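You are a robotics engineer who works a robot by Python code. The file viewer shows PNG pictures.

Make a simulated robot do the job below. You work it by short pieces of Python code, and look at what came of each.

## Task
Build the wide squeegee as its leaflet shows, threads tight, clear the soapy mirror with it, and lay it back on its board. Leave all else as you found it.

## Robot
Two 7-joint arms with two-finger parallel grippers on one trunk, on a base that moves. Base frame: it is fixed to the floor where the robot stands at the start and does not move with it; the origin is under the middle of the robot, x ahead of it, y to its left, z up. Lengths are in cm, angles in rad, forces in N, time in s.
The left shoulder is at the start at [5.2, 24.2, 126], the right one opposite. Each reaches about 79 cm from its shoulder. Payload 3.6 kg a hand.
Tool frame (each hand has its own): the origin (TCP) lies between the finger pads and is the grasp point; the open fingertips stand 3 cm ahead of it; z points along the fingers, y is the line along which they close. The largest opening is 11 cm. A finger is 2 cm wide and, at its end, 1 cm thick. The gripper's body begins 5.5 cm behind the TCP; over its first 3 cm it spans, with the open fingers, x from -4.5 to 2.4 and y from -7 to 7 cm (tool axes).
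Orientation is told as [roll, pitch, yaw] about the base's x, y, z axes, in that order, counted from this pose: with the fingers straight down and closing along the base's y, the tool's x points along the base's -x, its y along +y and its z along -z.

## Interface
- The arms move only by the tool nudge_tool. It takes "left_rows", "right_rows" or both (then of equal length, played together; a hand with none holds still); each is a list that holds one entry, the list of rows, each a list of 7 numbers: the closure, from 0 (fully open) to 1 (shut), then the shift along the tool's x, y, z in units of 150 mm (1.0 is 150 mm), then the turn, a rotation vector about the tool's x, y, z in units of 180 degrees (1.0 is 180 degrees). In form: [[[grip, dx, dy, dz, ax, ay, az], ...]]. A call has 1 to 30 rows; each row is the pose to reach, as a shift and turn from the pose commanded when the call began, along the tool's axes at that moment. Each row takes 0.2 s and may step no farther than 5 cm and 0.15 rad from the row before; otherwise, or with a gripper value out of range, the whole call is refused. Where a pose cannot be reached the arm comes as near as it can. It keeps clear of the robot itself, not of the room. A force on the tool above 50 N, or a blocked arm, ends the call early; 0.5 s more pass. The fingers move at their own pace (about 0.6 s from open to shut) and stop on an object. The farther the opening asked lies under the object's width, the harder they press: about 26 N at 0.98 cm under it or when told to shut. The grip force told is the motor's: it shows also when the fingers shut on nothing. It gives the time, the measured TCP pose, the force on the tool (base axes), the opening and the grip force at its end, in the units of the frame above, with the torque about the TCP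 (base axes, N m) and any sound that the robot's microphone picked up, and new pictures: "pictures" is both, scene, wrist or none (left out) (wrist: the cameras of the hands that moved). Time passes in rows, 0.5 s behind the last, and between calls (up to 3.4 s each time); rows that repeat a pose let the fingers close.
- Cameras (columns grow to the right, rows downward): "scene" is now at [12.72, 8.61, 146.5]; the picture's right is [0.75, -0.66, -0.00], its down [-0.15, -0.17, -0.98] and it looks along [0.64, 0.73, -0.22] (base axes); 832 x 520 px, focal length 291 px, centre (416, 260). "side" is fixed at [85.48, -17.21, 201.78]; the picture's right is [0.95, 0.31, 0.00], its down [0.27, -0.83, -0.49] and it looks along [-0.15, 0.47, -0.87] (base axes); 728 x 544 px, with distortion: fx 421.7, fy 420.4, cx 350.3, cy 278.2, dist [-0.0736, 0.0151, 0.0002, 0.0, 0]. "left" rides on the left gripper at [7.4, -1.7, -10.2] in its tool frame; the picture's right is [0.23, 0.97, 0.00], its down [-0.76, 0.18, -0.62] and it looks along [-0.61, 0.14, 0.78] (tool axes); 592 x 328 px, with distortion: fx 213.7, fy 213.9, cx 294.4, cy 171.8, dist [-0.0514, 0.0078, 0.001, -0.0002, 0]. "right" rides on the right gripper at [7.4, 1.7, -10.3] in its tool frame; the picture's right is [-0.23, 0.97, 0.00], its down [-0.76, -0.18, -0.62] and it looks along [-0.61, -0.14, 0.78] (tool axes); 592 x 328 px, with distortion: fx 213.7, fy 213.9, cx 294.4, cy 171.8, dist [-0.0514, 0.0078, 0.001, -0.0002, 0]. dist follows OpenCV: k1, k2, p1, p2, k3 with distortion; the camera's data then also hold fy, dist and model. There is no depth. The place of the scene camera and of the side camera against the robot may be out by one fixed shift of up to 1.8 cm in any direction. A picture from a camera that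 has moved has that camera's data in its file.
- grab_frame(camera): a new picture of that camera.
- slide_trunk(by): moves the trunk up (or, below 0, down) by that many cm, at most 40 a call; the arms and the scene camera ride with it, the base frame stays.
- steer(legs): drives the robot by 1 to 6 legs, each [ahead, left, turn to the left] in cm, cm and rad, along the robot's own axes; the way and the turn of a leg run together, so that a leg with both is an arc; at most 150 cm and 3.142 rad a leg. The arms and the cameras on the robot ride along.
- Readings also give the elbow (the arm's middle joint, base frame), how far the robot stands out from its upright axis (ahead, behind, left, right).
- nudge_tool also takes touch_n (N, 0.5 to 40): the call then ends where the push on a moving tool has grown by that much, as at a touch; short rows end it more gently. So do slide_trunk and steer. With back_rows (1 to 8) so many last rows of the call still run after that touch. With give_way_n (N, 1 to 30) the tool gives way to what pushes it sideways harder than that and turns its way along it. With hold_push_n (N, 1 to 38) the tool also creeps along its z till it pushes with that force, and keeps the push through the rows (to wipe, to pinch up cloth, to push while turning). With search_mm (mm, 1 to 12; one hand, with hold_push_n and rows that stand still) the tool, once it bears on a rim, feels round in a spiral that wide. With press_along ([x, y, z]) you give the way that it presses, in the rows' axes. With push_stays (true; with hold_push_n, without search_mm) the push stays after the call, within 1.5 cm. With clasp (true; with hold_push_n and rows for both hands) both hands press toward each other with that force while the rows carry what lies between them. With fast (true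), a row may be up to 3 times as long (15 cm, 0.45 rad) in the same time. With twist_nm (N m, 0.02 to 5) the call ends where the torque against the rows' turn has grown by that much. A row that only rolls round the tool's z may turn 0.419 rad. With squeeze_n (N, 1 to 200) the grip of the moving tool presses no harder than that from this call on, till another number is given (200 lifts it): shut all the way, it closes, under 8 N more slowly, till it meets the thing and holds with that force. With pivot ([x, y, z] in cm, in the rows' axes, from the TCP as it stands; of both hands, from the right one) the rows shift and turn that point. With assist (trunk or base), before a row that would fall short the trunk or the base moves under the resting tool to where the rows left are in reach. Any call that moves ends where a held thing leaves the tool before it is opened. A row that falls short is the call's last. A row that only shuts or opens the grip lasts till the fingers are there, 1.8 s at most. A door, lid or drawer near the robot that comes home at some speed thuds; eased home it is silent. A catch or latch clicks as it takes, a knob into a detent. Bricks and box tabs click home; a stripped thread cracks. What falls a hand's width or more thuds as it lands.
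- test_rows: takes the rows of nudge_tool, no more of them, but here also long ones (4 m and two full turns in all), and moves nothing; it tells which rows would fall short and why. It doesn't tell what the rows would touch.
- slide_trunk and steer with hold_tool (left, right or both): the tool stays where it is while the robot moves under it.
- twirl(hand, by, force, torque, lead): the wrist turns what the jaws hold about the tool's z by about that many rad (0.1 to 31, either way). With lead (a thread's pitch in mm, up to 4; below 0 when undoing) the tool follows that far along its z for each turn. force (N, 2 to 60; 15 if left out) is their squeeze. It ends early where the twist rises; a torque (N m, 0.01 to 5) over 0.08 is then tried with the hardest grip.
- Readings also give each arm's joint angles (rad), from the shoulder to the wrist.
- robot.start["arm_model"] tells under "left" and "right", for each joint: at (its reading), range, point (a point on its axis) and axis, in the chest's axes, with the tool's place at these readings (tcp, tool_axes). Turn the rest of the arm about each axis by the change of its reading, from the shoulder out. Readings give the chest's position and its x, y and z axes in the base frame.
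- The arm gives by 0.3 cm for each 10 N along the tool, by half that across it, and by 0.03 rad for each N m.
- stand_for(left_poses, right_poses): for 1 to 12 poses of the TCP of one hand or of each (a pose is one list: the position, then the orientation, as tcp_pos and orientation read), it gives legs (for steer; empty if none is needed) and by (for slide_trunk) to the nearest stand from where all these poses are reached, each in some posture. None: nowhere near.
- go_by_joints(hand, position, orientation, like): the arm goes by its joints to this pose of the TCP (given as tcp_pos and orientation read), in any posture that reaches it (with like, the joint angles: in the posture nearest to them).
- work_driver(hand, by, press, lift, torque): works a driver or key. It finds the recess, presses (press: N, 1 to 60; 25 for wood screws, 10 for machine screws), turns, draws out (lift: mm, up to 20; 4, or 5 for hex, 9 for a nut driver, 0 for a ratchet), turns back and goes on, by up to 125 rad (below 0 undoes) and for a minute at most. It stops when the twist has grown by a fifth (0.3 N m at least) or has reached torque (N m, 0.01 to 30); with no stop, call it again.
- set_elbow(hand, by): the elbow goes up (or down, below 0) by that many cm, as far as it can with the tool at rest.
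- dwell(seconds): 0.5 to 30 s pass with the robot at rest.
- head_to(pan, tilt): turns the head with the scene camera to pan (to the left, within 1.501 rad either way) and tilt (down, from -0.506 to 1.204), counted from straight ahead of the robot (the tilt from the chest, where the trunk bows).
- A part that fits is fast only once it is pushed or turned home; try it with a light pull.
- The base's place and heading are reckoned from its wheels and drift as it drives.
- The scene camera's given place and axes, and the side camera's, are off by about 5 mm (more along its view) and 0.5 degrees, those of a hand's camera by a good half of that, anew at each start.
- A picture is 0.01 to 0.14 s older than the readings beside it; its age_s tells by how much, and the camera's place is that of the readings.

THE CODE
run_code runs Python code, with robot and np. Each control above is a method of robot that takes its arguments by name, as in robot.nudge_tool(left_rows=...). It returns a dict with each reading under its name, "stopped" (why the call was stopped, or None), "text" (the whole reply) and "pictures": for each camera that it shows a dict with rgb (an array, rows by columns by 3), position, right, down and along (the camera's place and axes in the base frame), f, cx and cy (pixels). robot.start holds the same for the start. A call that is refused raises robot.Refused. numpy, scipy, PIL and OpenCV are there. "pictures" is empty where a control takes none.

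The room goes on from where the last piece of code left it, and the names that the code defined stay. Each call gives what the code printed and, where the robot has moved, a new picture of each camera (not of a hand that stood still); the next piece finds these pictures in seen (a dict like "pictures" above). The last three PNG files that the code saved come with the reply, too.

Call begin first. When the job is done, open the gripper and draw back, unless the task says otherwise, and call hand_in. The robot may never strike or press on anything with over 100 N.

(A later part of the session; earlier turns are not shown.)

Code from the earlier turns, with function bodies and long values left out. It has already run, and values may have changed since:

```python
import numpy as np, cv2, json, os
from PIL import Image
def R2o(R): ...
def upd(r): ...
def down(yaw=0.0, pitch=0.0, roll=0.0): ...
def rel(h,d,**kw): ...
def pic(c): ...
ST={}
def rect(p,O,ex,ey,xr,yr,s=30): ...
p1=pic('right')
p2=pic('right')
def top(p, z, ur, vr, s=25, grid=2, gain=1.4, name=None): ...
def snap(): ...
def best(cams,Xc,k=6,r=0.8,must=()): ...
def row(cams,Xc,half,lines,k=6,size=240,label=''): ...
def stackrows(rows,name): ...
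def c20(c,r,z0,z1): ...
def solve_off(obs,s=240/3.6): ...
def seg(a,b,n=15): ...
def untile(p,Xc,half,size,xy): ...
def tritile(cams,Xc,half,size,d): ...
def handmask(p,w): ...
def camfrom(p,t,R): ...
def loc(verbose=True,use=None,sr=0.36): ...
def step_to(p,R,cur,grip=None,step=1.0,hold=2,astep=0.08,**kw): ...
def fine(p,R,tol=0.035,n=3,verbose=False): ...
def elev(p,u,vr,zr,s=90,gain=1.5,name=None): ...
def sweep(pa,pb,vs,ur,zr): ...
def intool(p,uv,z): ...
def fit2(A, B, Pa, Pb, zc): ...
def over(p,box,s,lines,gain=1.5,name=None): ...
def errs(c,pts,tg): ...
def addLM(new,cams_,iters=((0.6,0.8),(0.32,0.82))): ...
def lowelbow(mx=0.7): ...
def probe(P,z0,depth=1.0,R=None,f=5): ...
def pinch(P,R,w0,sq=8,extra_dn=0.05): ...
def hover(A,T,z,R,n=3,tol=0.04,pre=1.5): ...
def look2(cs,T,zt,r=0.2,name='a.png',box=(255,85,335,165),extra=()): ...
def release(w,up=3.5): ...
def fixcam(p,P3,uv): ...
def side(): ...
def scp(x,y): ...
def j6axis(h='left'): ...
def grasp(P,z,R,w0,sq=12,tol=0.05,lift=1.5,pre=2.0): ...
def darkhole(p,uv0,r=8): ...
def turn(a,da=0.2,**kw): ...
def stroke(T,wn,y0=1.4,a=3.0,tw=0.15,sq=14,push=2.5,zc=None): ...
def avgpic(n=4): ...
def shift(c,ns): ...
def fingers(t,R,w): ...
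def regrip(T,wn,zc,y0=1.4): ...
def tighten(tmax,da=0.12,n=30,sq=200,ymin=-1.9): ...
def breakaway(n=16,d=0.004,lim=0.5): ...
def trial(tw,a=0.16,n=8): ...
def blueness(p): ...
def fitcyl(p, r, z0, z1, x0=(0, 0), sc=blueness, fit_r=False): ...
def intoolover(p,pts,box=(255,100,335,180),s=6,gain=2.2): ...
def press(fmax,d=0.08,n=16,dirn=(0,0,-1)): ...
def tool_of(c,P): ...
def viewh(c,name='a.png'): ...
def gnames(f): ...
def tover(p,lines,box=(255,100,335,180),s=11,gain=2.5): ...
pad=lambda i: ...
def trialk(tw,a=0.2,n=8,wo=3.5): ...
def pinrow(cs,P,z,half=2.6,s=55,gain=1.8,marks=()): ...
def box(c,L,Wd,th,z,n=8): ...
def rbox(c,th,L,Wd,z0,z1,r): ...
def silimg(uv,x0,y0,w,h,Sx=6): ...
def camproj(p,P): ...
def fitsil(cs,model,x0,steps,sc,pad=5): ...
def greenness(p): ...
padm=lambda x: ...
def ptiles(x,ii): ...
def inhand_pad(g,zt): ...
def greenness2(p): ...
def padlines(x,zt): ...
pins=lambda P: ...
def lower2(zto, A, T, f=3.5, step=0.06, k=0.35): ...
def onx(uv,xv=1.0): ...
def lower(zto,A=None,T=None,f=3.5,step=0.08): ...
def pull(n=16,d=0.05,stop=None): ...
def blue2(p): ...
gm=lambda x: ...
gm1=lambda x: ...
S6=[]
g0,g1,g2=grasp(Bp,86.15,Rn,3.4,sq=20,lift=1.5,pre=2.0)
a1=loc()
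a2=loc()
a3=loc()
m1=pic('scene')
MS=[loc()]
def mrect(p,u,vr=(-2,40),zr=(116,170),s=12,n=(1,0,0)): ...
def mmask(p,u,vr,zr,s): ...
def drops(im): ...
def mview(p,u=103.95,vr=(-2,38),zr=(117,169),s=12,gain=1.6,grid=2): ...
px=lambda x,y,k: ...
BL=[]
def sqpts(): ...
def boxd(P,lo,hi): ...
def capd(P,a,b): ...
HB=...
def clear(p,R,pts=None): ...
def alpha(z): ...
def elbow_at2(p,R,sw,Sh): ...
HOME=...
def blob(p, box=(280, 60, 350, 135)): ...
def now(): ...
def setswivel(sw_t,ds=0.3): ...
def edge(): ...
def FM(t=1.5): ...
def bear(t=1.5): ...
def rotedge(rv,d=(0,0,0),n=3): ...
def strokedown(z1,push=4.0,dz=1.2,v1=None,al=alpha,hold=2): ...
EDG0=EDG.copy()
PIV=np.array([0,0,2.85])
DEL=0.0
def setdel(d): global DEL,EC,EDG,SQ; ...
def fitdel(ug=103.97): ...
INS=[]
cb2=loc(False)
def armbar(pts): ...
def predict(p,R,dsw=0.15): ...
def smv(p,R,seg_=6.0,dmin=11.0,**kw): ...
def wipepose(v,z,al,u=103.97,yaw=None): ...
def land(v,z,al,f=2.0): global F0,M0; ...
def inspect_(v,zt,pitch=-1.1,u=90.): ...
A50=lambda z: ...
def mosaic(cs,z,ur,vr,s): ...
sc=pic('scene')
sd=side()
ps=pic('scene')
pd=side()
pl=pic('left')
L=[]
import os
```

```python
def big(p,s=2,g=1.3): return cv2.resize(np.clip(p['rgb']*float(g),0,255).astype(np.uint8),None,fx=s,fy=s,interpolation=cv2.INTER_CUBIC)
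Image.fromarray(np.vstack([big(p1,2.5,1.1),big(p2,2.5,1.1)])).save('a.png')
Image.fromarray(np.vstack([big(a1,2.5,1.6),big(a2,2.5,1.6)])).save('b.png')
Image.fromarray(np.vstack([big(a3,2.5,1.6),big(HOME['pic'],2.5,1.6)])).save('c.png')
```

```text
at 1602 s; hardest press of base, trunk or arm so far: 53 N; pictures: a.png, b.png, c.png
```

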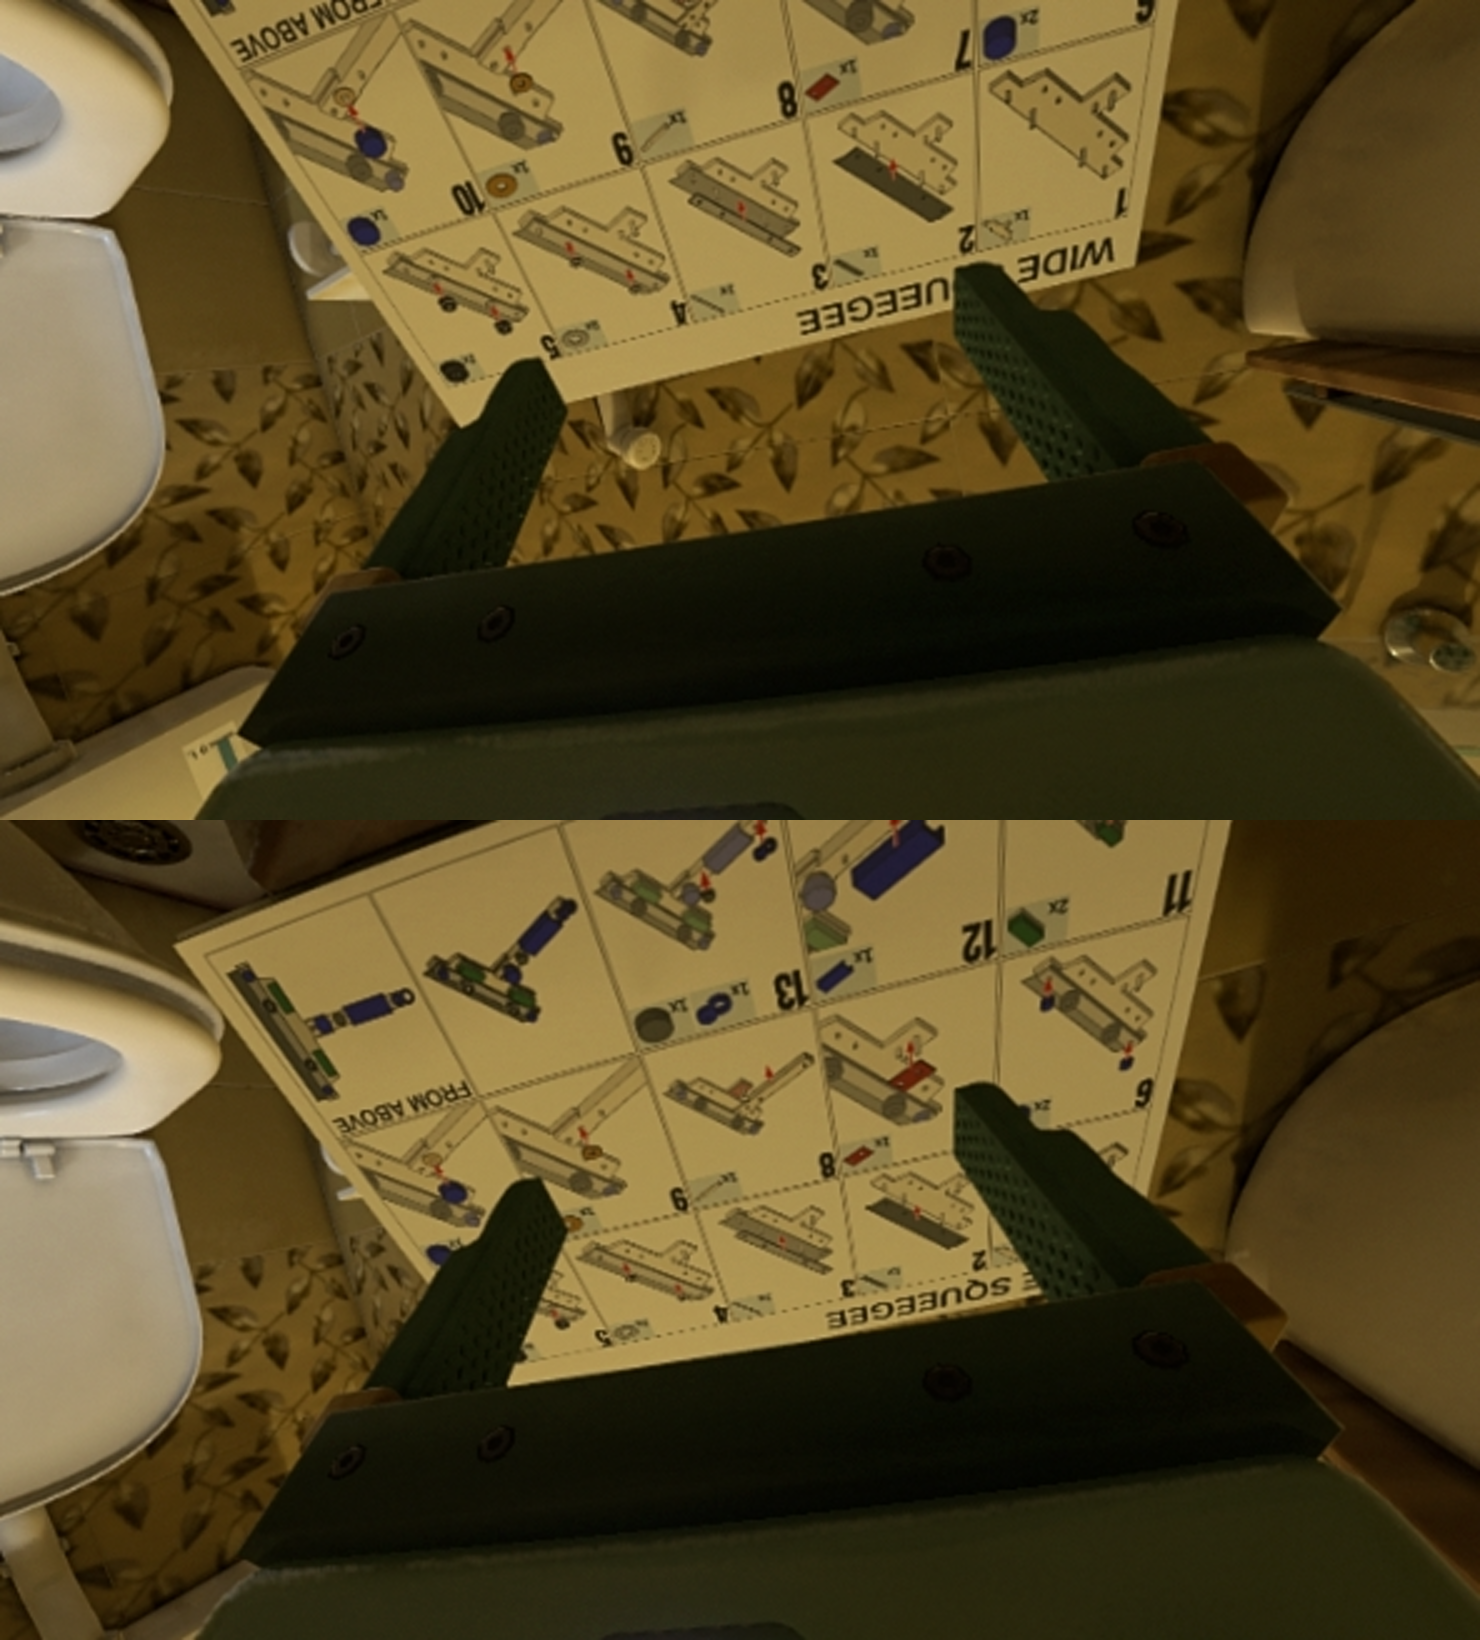

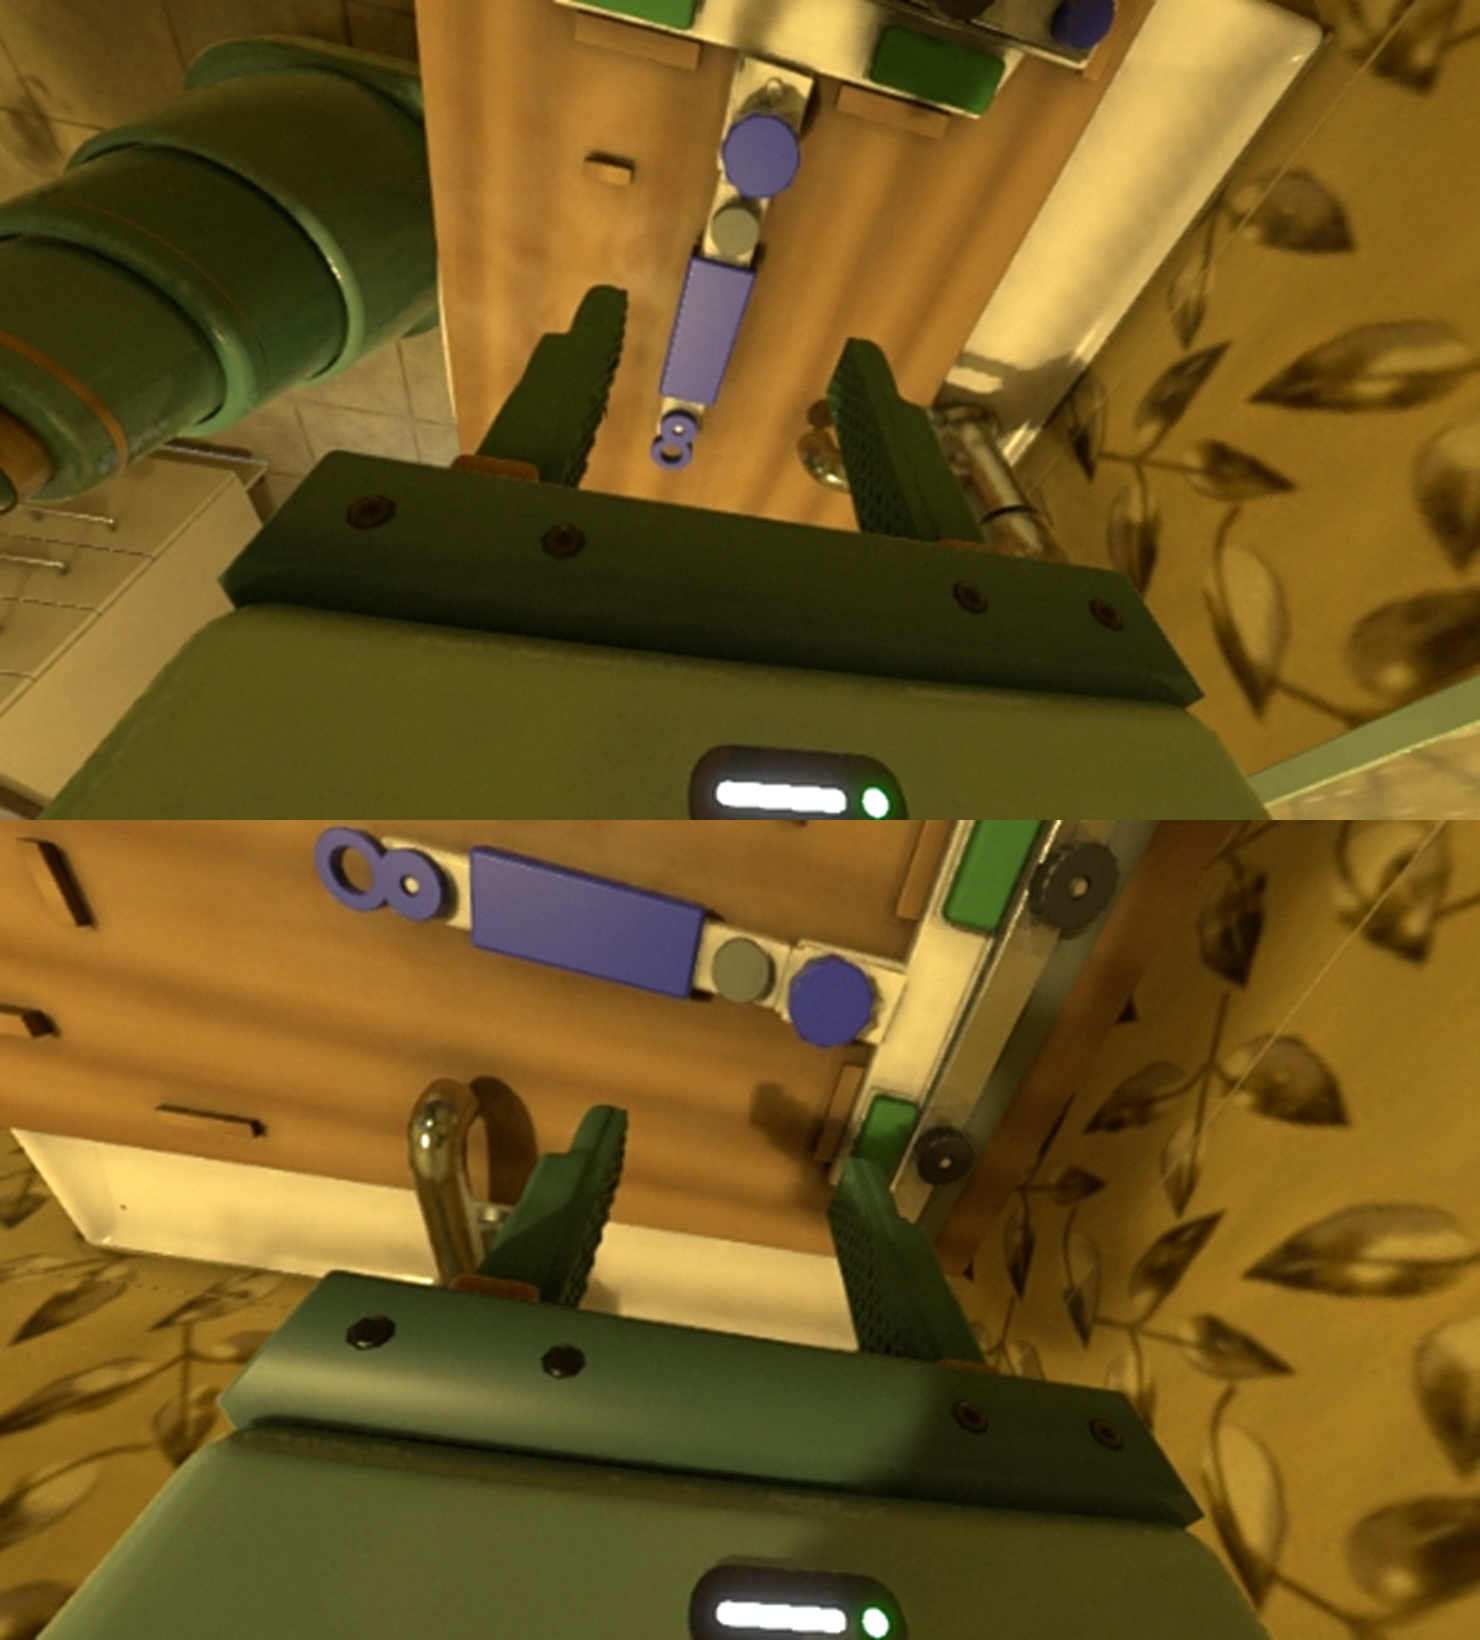

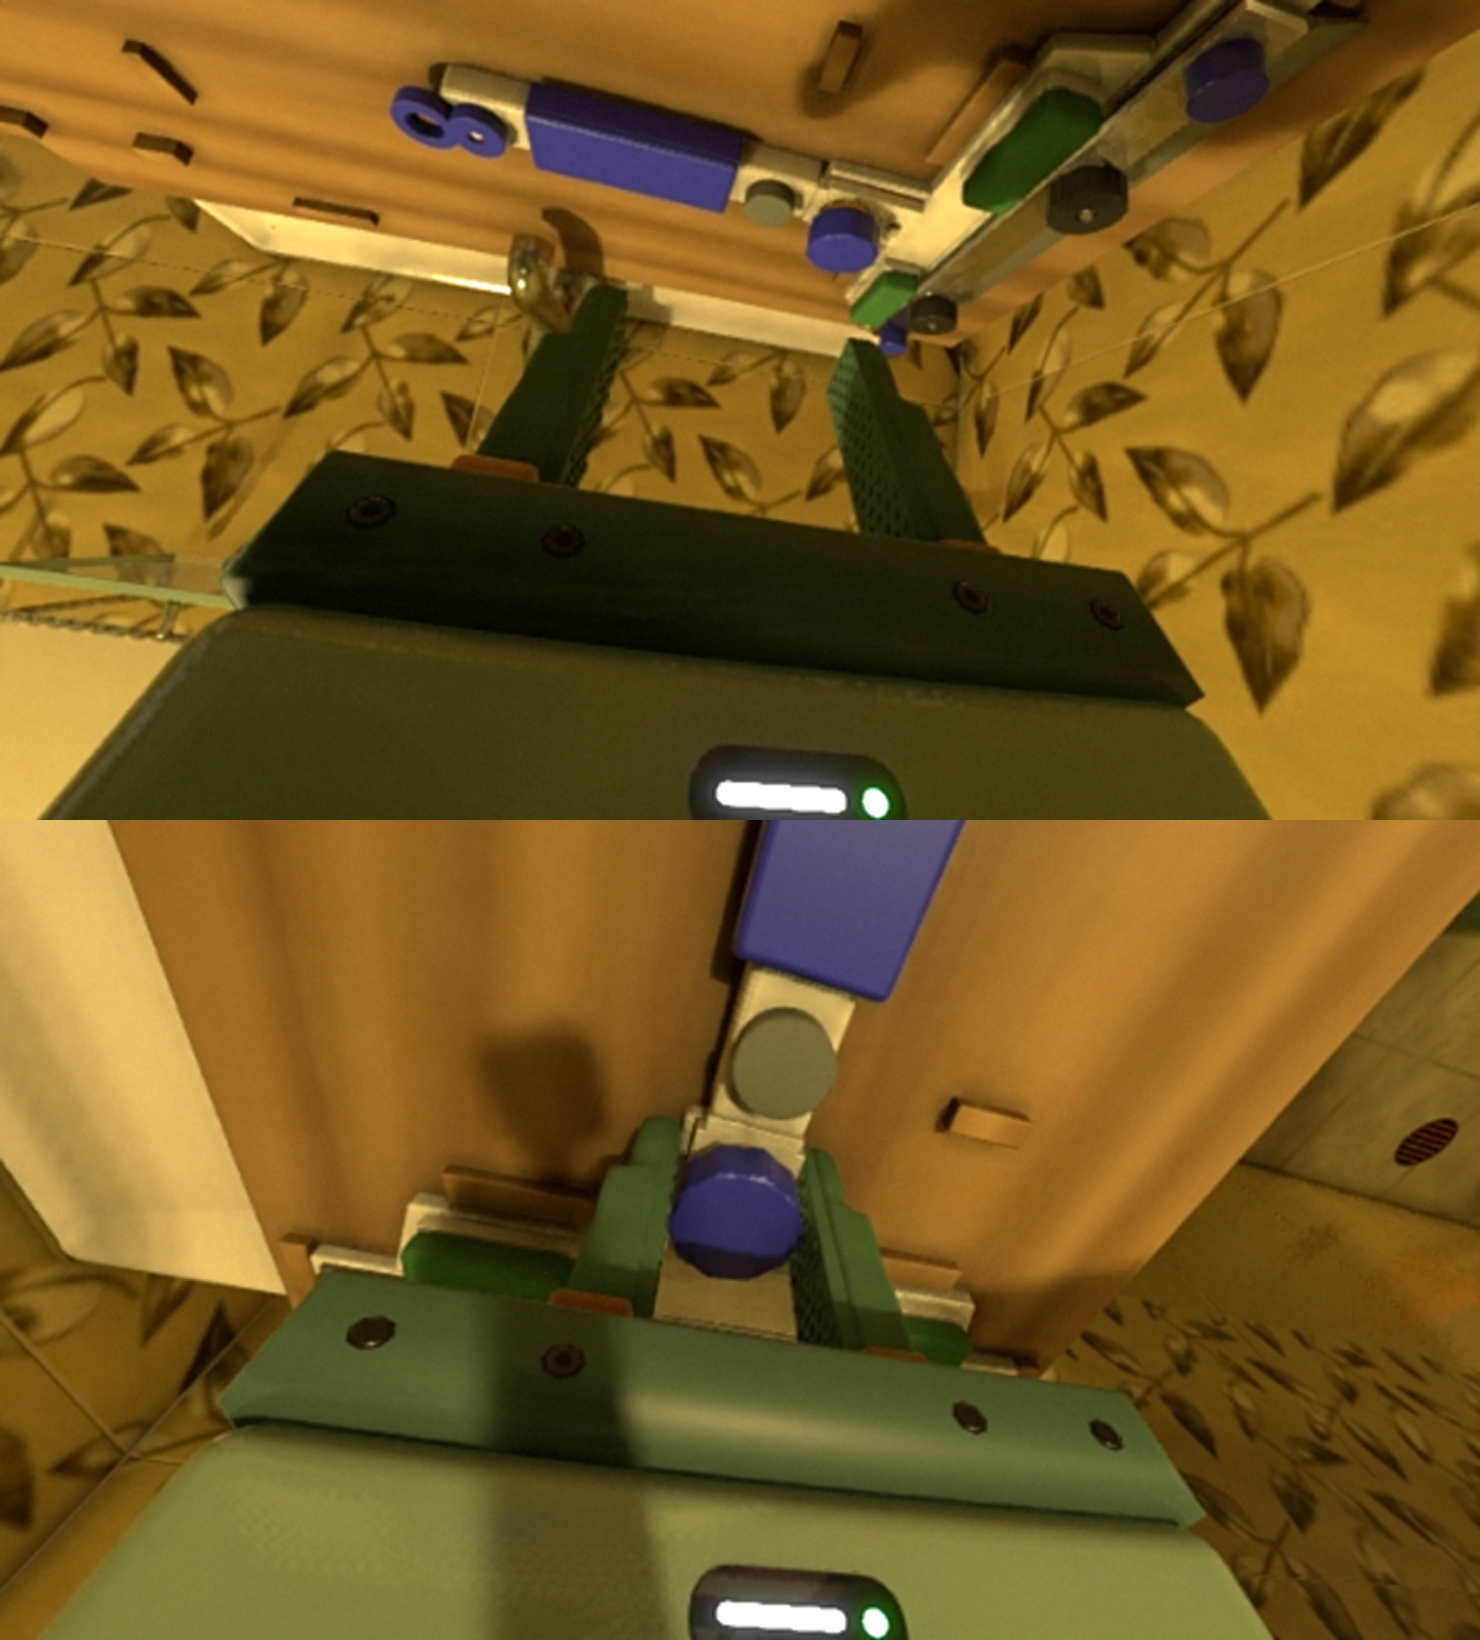

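```python
for i,p in enumerate(MS): print(i,np.round(p['position'],1),np.round(p['along'],2))
Image.fromarray(np.hstack([mview(MS[i],s=10) for i in (1,2,3)])).save('a.png')
Image.fromarray(np.hstack([mview(p,s=10) for p in (INS[0],pl,cb2)])).save('b.png')
```

```text
0 [ 75.8  20.6 128.5] [0.94 0.14 0.29]
1 [ 77.9  20.2 145. ] [0.95 0.15 0.28]
2 [ 77.7  20.3 160.1] [0.95 0.14 0.28]
3 [ 78.7   2.7 159.8] [0.86 0.42 0.29]
4 [ 78.8   1.  144.6] [0.86 0.42 0.28]
5 [ 78.8   0.5 129.9] [0.86 0.42 0.29]
at 1602 s; hardest press of base, trunk or arm so far: 53 N; pictures: a.png, b.png
```

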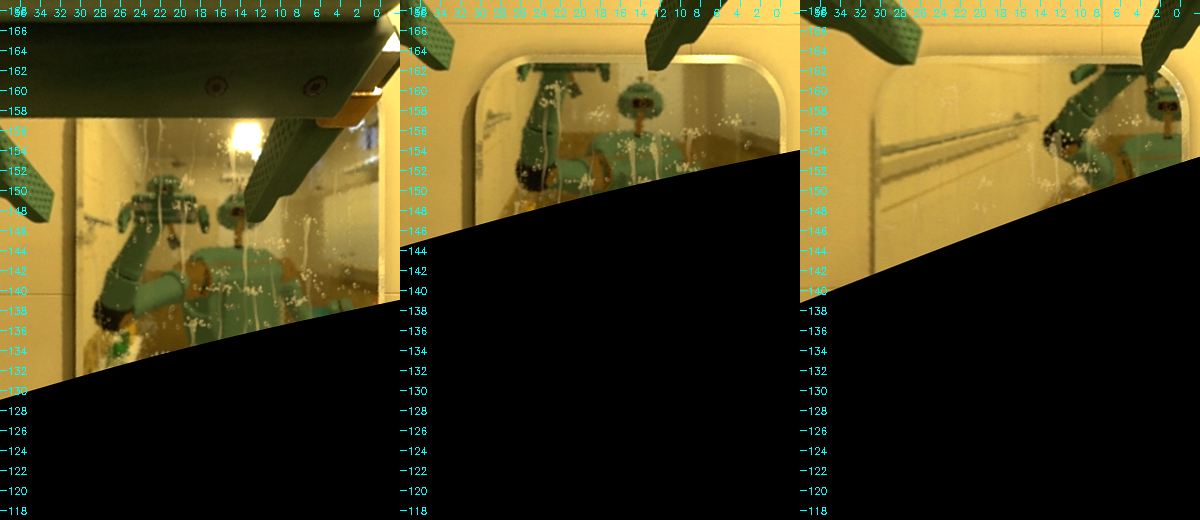

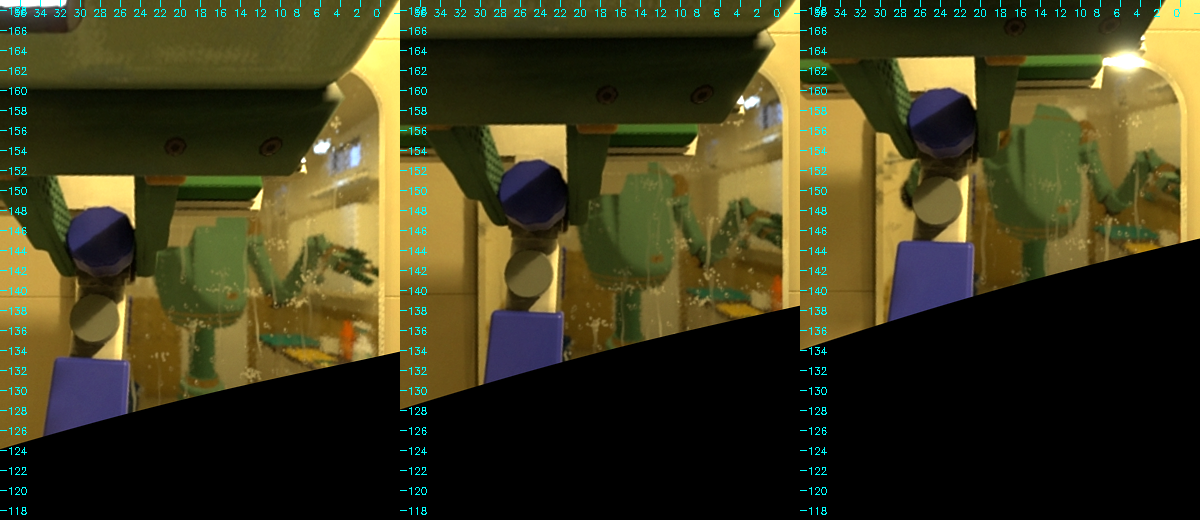

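```python
al28=np.radians(28)
for z in (153,140):
    p,R=wipepose(17,z,al28); pts,q,e=predict(p,R); print(p.round(1),R2o(R).round(2),q.round(2),e,round(armbar(pts),1),clear(p,R,pts))
c0=loc(False); print(blob(c0),(61.3-np.mean(blob(c0)))/55,DEL)
```

```text
[ 96.6  17.  145.7] [-0.   -0.91  0.01] [ 0.36  0.74  0.15  1.92  0.91 -1.83  1.09] 2.630117182402048e-09 16.5 {'shelf': 18.6, 'tap': 32.4, 'lwall': 20.0, 'bar': 13.1, 'glass': 0.7, 'upper': 23.0, 'fore': 12.9, 'elb_v': 29.8, 'elb_bar': 10.5}
[ 96.6  17.  132.7] [-0.   -0.91  0.01] [ 0.14  0.6   0.15  1.79  0.57 -1.39  0.92] 1.648631171892354e-09 18.9 {'shelf': 6.4, 'tap': 19.5, 'lwall': 20.0, 'bar': 17.5, 'glass': 0.7, 'upper': 31.2, 'fore': 12.9, 'elb_v': 29.0, 'elb_bar': 14.4}
[np.int64(47), np.int64(53), np.int64(58)] 0.15696969696969695 0.1733210877967523
at 1602 s; hardest press of base, trunk or arm so far: 53 N; pictures: none, as the robot has not moved
```

```python
smv((88,20,148),down(0,-1.0))
cA=inspect_(20,147,u=89)
ok=land(17,153,al28)
if ok:
    r=strokedown(140,push=3.0,dz=1.0,al=lambda z:al28,hold=2)
    print(ST['text'][-400:])
    bear(1.0)
    c1_=loc(False); print('delta',(61.3-np.mean(blob(c1_)))/55)
    rel('left',(-3,0,0),step=0.5,quiet=True)
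cB=inspect_(20,147,u=89)
Image.fromarray(np.hstack([mview(p,vr=(-2,24),zr=(132,158),s=28) for p in (cA,cB)])).save('a.png')
```

```text
t=1602.8 left room p=[ 88.038  19.939 148.02 ] o=[ 0.009 -1.008 -0.013] F=[ 0.806 -0.009 -2.8  ] M=[ 0.023  0.079 -0.03 ] w=3.14 gf=25.2 elbow=[ 56.534  29.787 135.45 ] q=[0.124, 0.595, 0.469, 2.307, 0.97, -2.004, 1.033] stopped=None
   swivel 0.46 bar 17.5
t=1603.5 left room p=[ 89.     20.176 147.   ] o=[-0.006 -1.092  0.009] F=[ 0.44   0.553 -4.2  ] M=[-0.021  0.082 -0.02 ] w=3.14 gf=26.4 elbow=[ 54.756  30.075 134.92 ] q=[0.056, 0.565, 0.471, 2.292, 0.798, -1.777, 0.937] stopped=None
   swivel 0.47 bar 18.0
t=1605.4 left room p=[ 94.314  17.062 145.65 ] o=[-0.005 -0.906  0.012] F=[-0.137 -0.036 -2.8  ] M=[-0.042  0.106 -0.02 ] w=3.14 gf=26.0 elbow=[ 61.297  26.463 136.82 ] q=[0.342, 0.592, 0.276, 2.019, 0.883, -1.969, 1.018] stopped=None
   swivel 0.43 bar 20.0
touch True [[103.99, 28.82, 153.27], [104.29, 4.95, 152.89]]
tipped in hand 0.199
t=1615.2 left room p=[ 97.065  16.968 132.61 ] o=[ 0.01  -0.917  0.002] F=[-2.743 -0.131 -3.7  ] M=[-0.077 -0.152 -0.13 ] w=3.14 gf=26.4 elbow=[ 57.25   27.745 134.94 ] q=[0.161, 0.56, 0.178, 1.765, 0.539, -1.375, 0.864] stopped=None
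edge [[104.01, 28.87, 140.27], [104.3, 5.0, 139.91]] {'shelf': 5.5, 'tap': 19.0, 'lwall': 20.0, 'bar': 17.6, 'glass': 0.4, 'upper': 31.6, 'fore': 12.7, 'elb_v': 27.8, 'elb_bar': 15.6}
ts allow a turn about the tool's z of: [4.712, -5.236]
trunk travel left (down, up): [-71.5, 4.8]
robot x, y, heading: [26.6, 11.19, 0.007]
stands out: [53.1, 28.2, 55.5, 36.4]
chest position: [26.62, 11.53, 160.18]
chest axes: [[0.9999, 0.0108, -0.001], [-0.0108, 0.9999, -0.0003], [0.001, 0.0003, 1.0]]
head pan, tilt: [0.552, 1.051]
hardest press of base, trunk or arm so far: 53 N
stops so far: 1
dF [-3.3 -0.3  0. ] dM [ 0.11 -0.24  0.14] bears at v offset 4.9 edge [[104.04, 28.86, 140.3], [104.29, 4.99, 139.97]] yaw [ 0.008 -0.919  0.002]
delta 0.18727272727272723
t=1621.4 left room p=[ 89.129  19.903 146.83 ] o=[-0.01  -1.097  0.006] F=[ 0.015  0.223 -2.7  ] M=[-0.008  0.086  0.03 ] w=3.14 gf=26.3 elbow=[ 54.496  31.213 135.61 ] q=[0.03, 0.604, 0.452, 2.285, 0.792, -1.737, 0.965] stopped=None
   swivel 0.53 bar 17.4
at 1621 s; hardest press of base, trunk or arm so far: 53 N; pictures: scene, left, side, a.png
```

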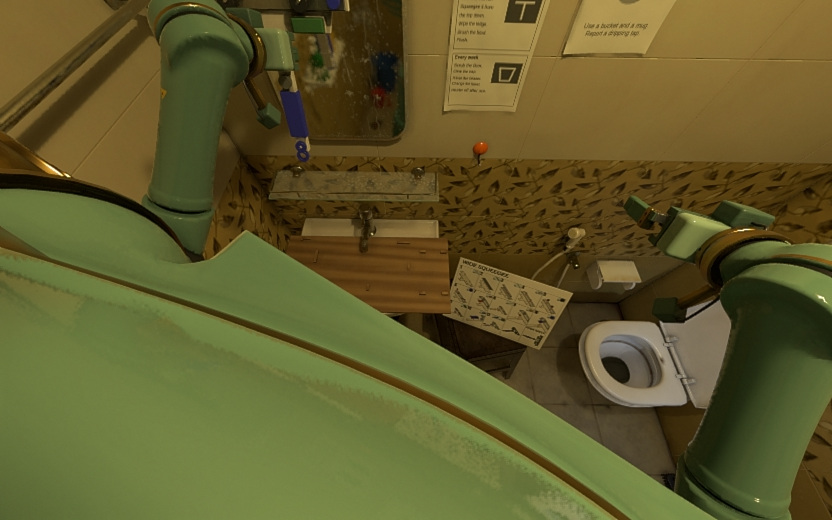

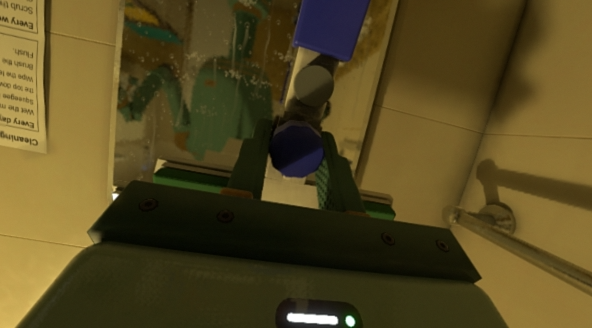

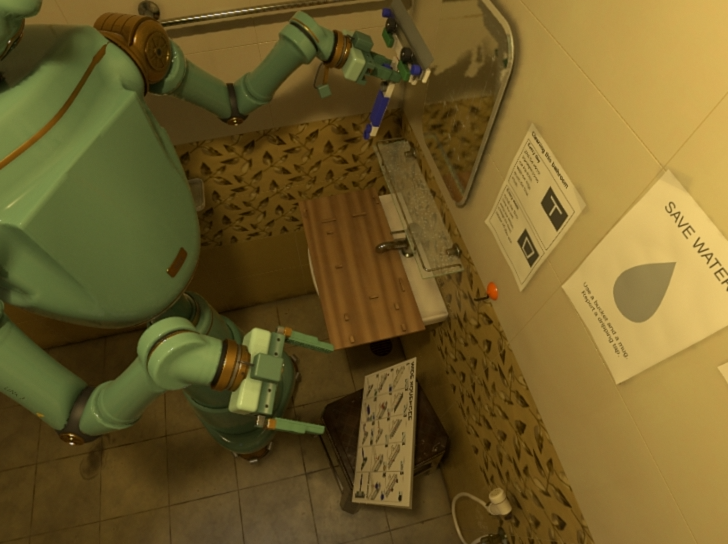

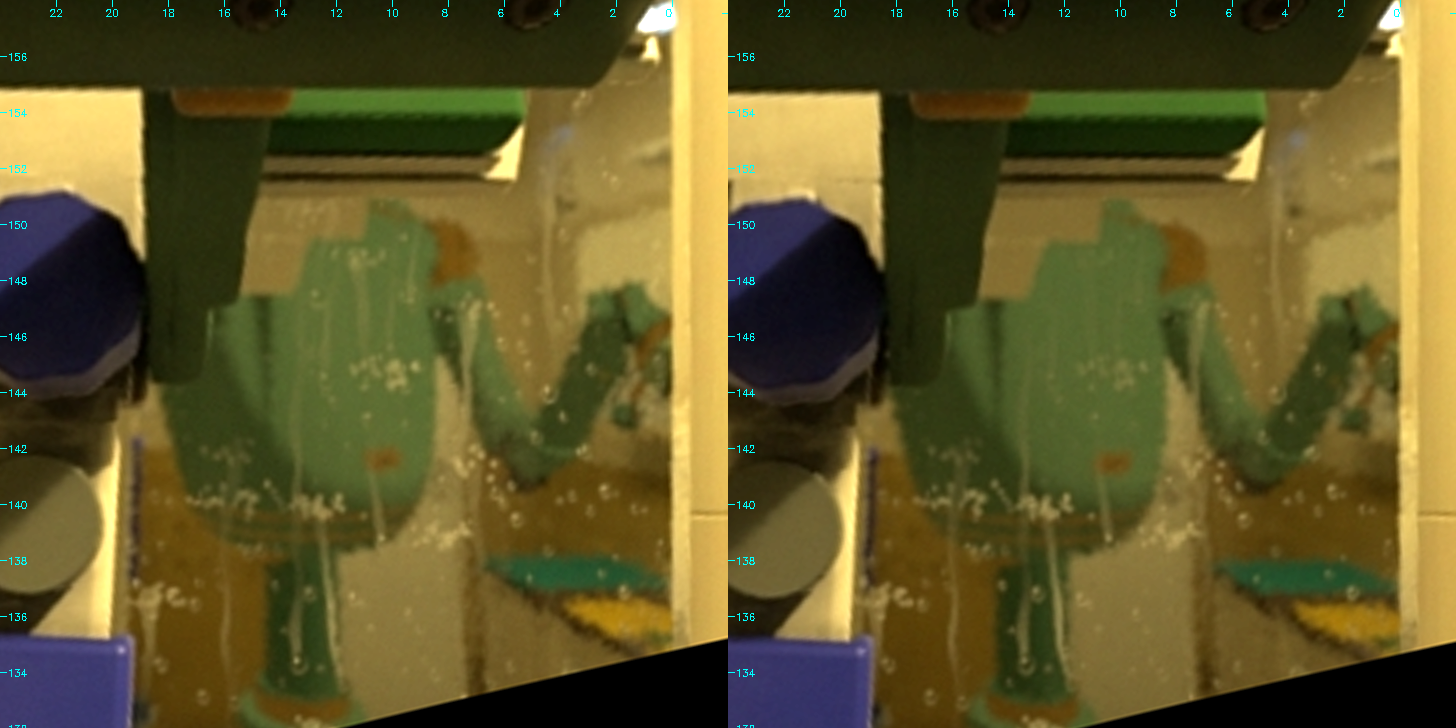

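```python
cC=inspect_(9,146,u=89)
upd(robot.head_to(pan=0.8,tilt=0.42)); sC=pic('scene')
smv((86,2,140),down(0.3,-1.1)); sD=pic('scene'); cD=loc(False)
Image.fromarray(np.hstack([mview(p,vr=(6,32),zr=(132,158),s=28) for p in (cC,cD)])).save('a.png')
Image.fromarray(np.hstack([mview(p,vr=(-2,34),zr=(117,166),s=18,gain=2) for p in (m1,sD)])).save('b.png')
```

```text
t=1624.3 left room p=[ 88.853   9.066 145.84 ] o=[ 0.008 -1.104 -0.008] F=[ 0.095  0.756 -2.9  ] M=[0.008 0.053 0.01 ] w=3.14 gf=26.1 elbow=[ 57.617  23.763 133.75 ] q=[0.251, 0.459, 0.065, 2.265, 0.532, -1.895, 1.133] stopped=None
   swivel 0.43 bar 22.3
t=1628.3 left room p=[ 86.094   2.082 139.71 ] o=[-0.    -1.1    0.296] F=[-0.526 -0.503 -3.9  ] M=[-0.066  0.085  0.01 ] w=3.14 gf=26.7 elbow=[ 54.823  15.293 131.61 ] q=[0.288, 0.188, -0.241, 2.08, 0.002, -2.014, 1.452] stopped=None
   swivel 0.26 bar 25.7
at 1629 s; hardest press of base, trunk or arm so far: 53 N; pictures: scene, left, side, a.png, b.png
```

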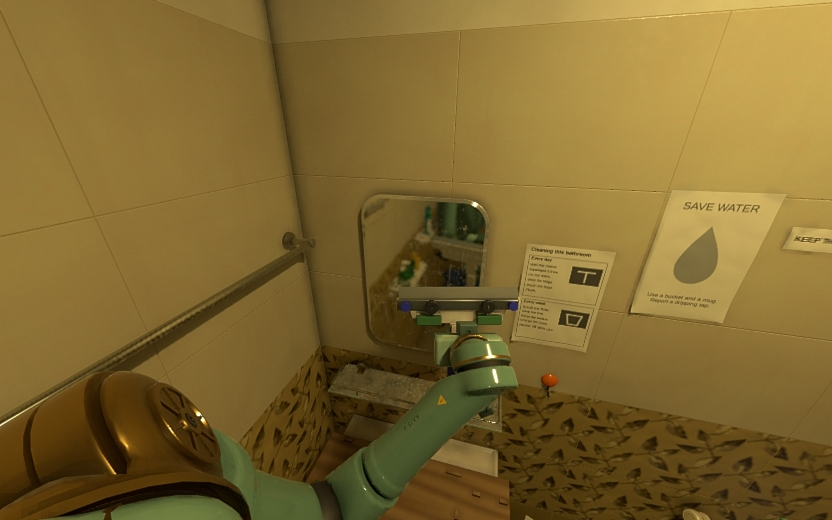

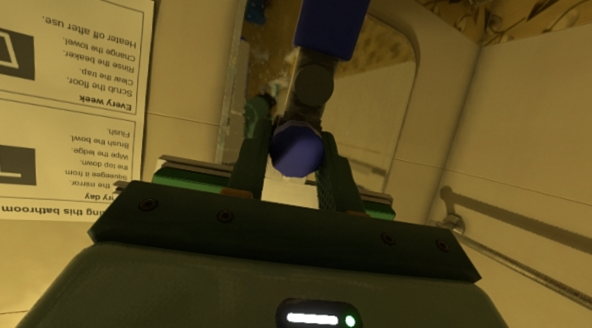

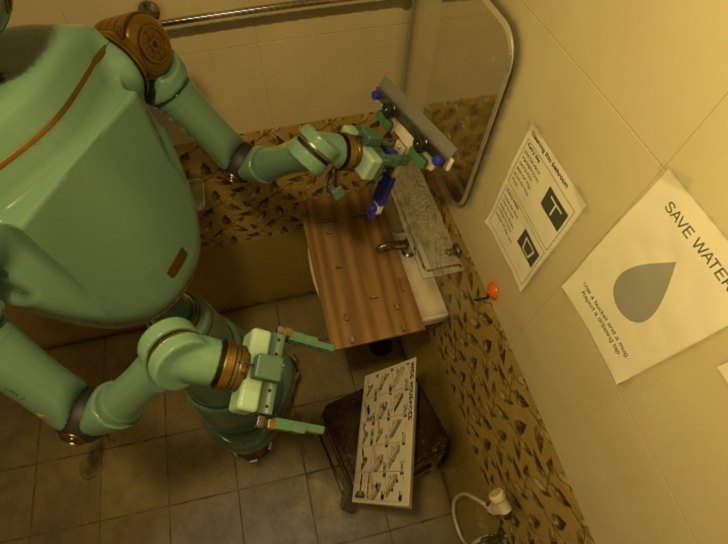

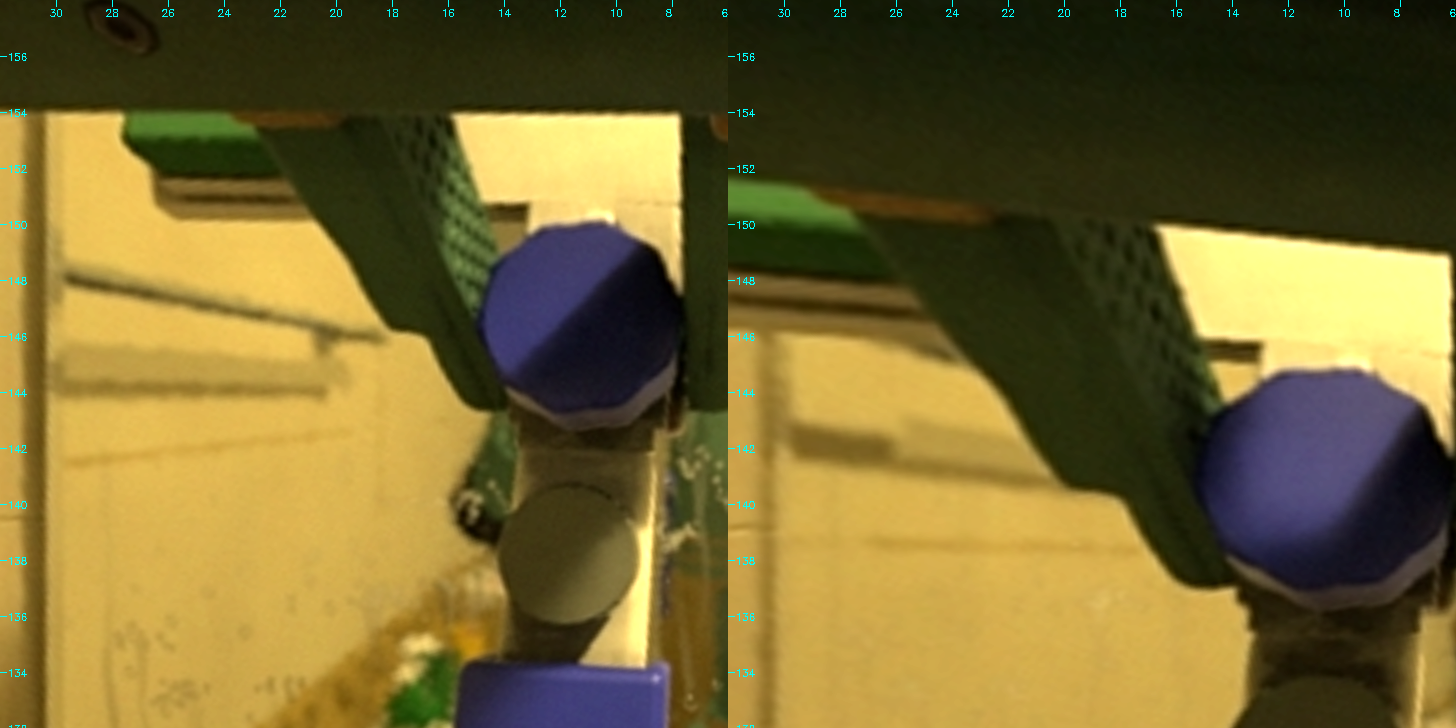

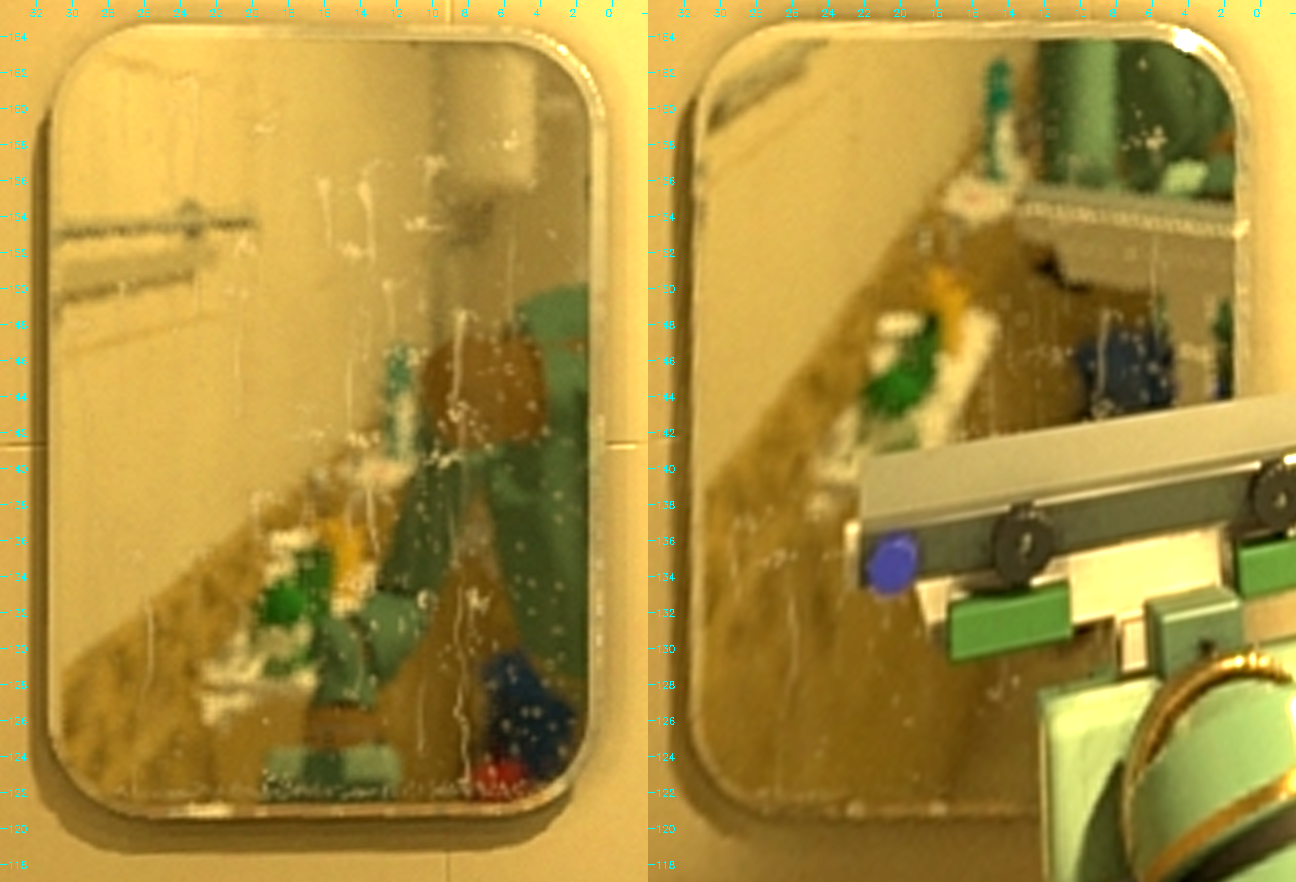

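```python
for i,p in enumerate(BL): print(i,np.round(p['position'],1),np.round(p['along'],2),p.get('w'))
ims=[top(p,82.72,(58,92),(-12,36),s=14,gain=1.5) for p in BL[:4]]
Image.fromarray(np.vstack([np.hstack(ims[:2]),np.hstack(ims[2:4])])).save('a.png')
ims=[top(p,82.72,(58,92),(-12,36),s=14,gain=1.5) for p in (a1,a2)]
Image.fromarray(np.hstack(ims)).save('b.png')
print(HB.shape, HB.min(0), HB.max(0)); print(PIV, EDG0, HOME['p'], R2o(HOME['R']))
```

```text
0 [64.4 32.3 96.4] [ 0.94  0.15 -0.31] 7.95
1 [59.3 34.5 91.7] [ 0.98  0.14 -0.11] 7.95
2 [ 66.8  32.2 100.7] [ 0.75  0.14 -0.65] 7.95
3 [ 79.9  42.4 103.1] [ 0.15 -0.61 -0.78] 7.95
4 [ 83.2  22.6 102.3] [-0.14  0.61 -0.78] 7.95
(26, 3) [ -4.5  -7.  -12.5] [9.9  7.   3.15]
[0.   0.   2.85] [[-10.484  11.874   3.072]
 [-10.311 -11.997   3.214]] [81.68  29.205 86.01 ] [-0.006 -0.004  1.593]
at 1629 s; hardest press of base, trunk or arm so far: 53 N; pictures: a.png, b.png
```

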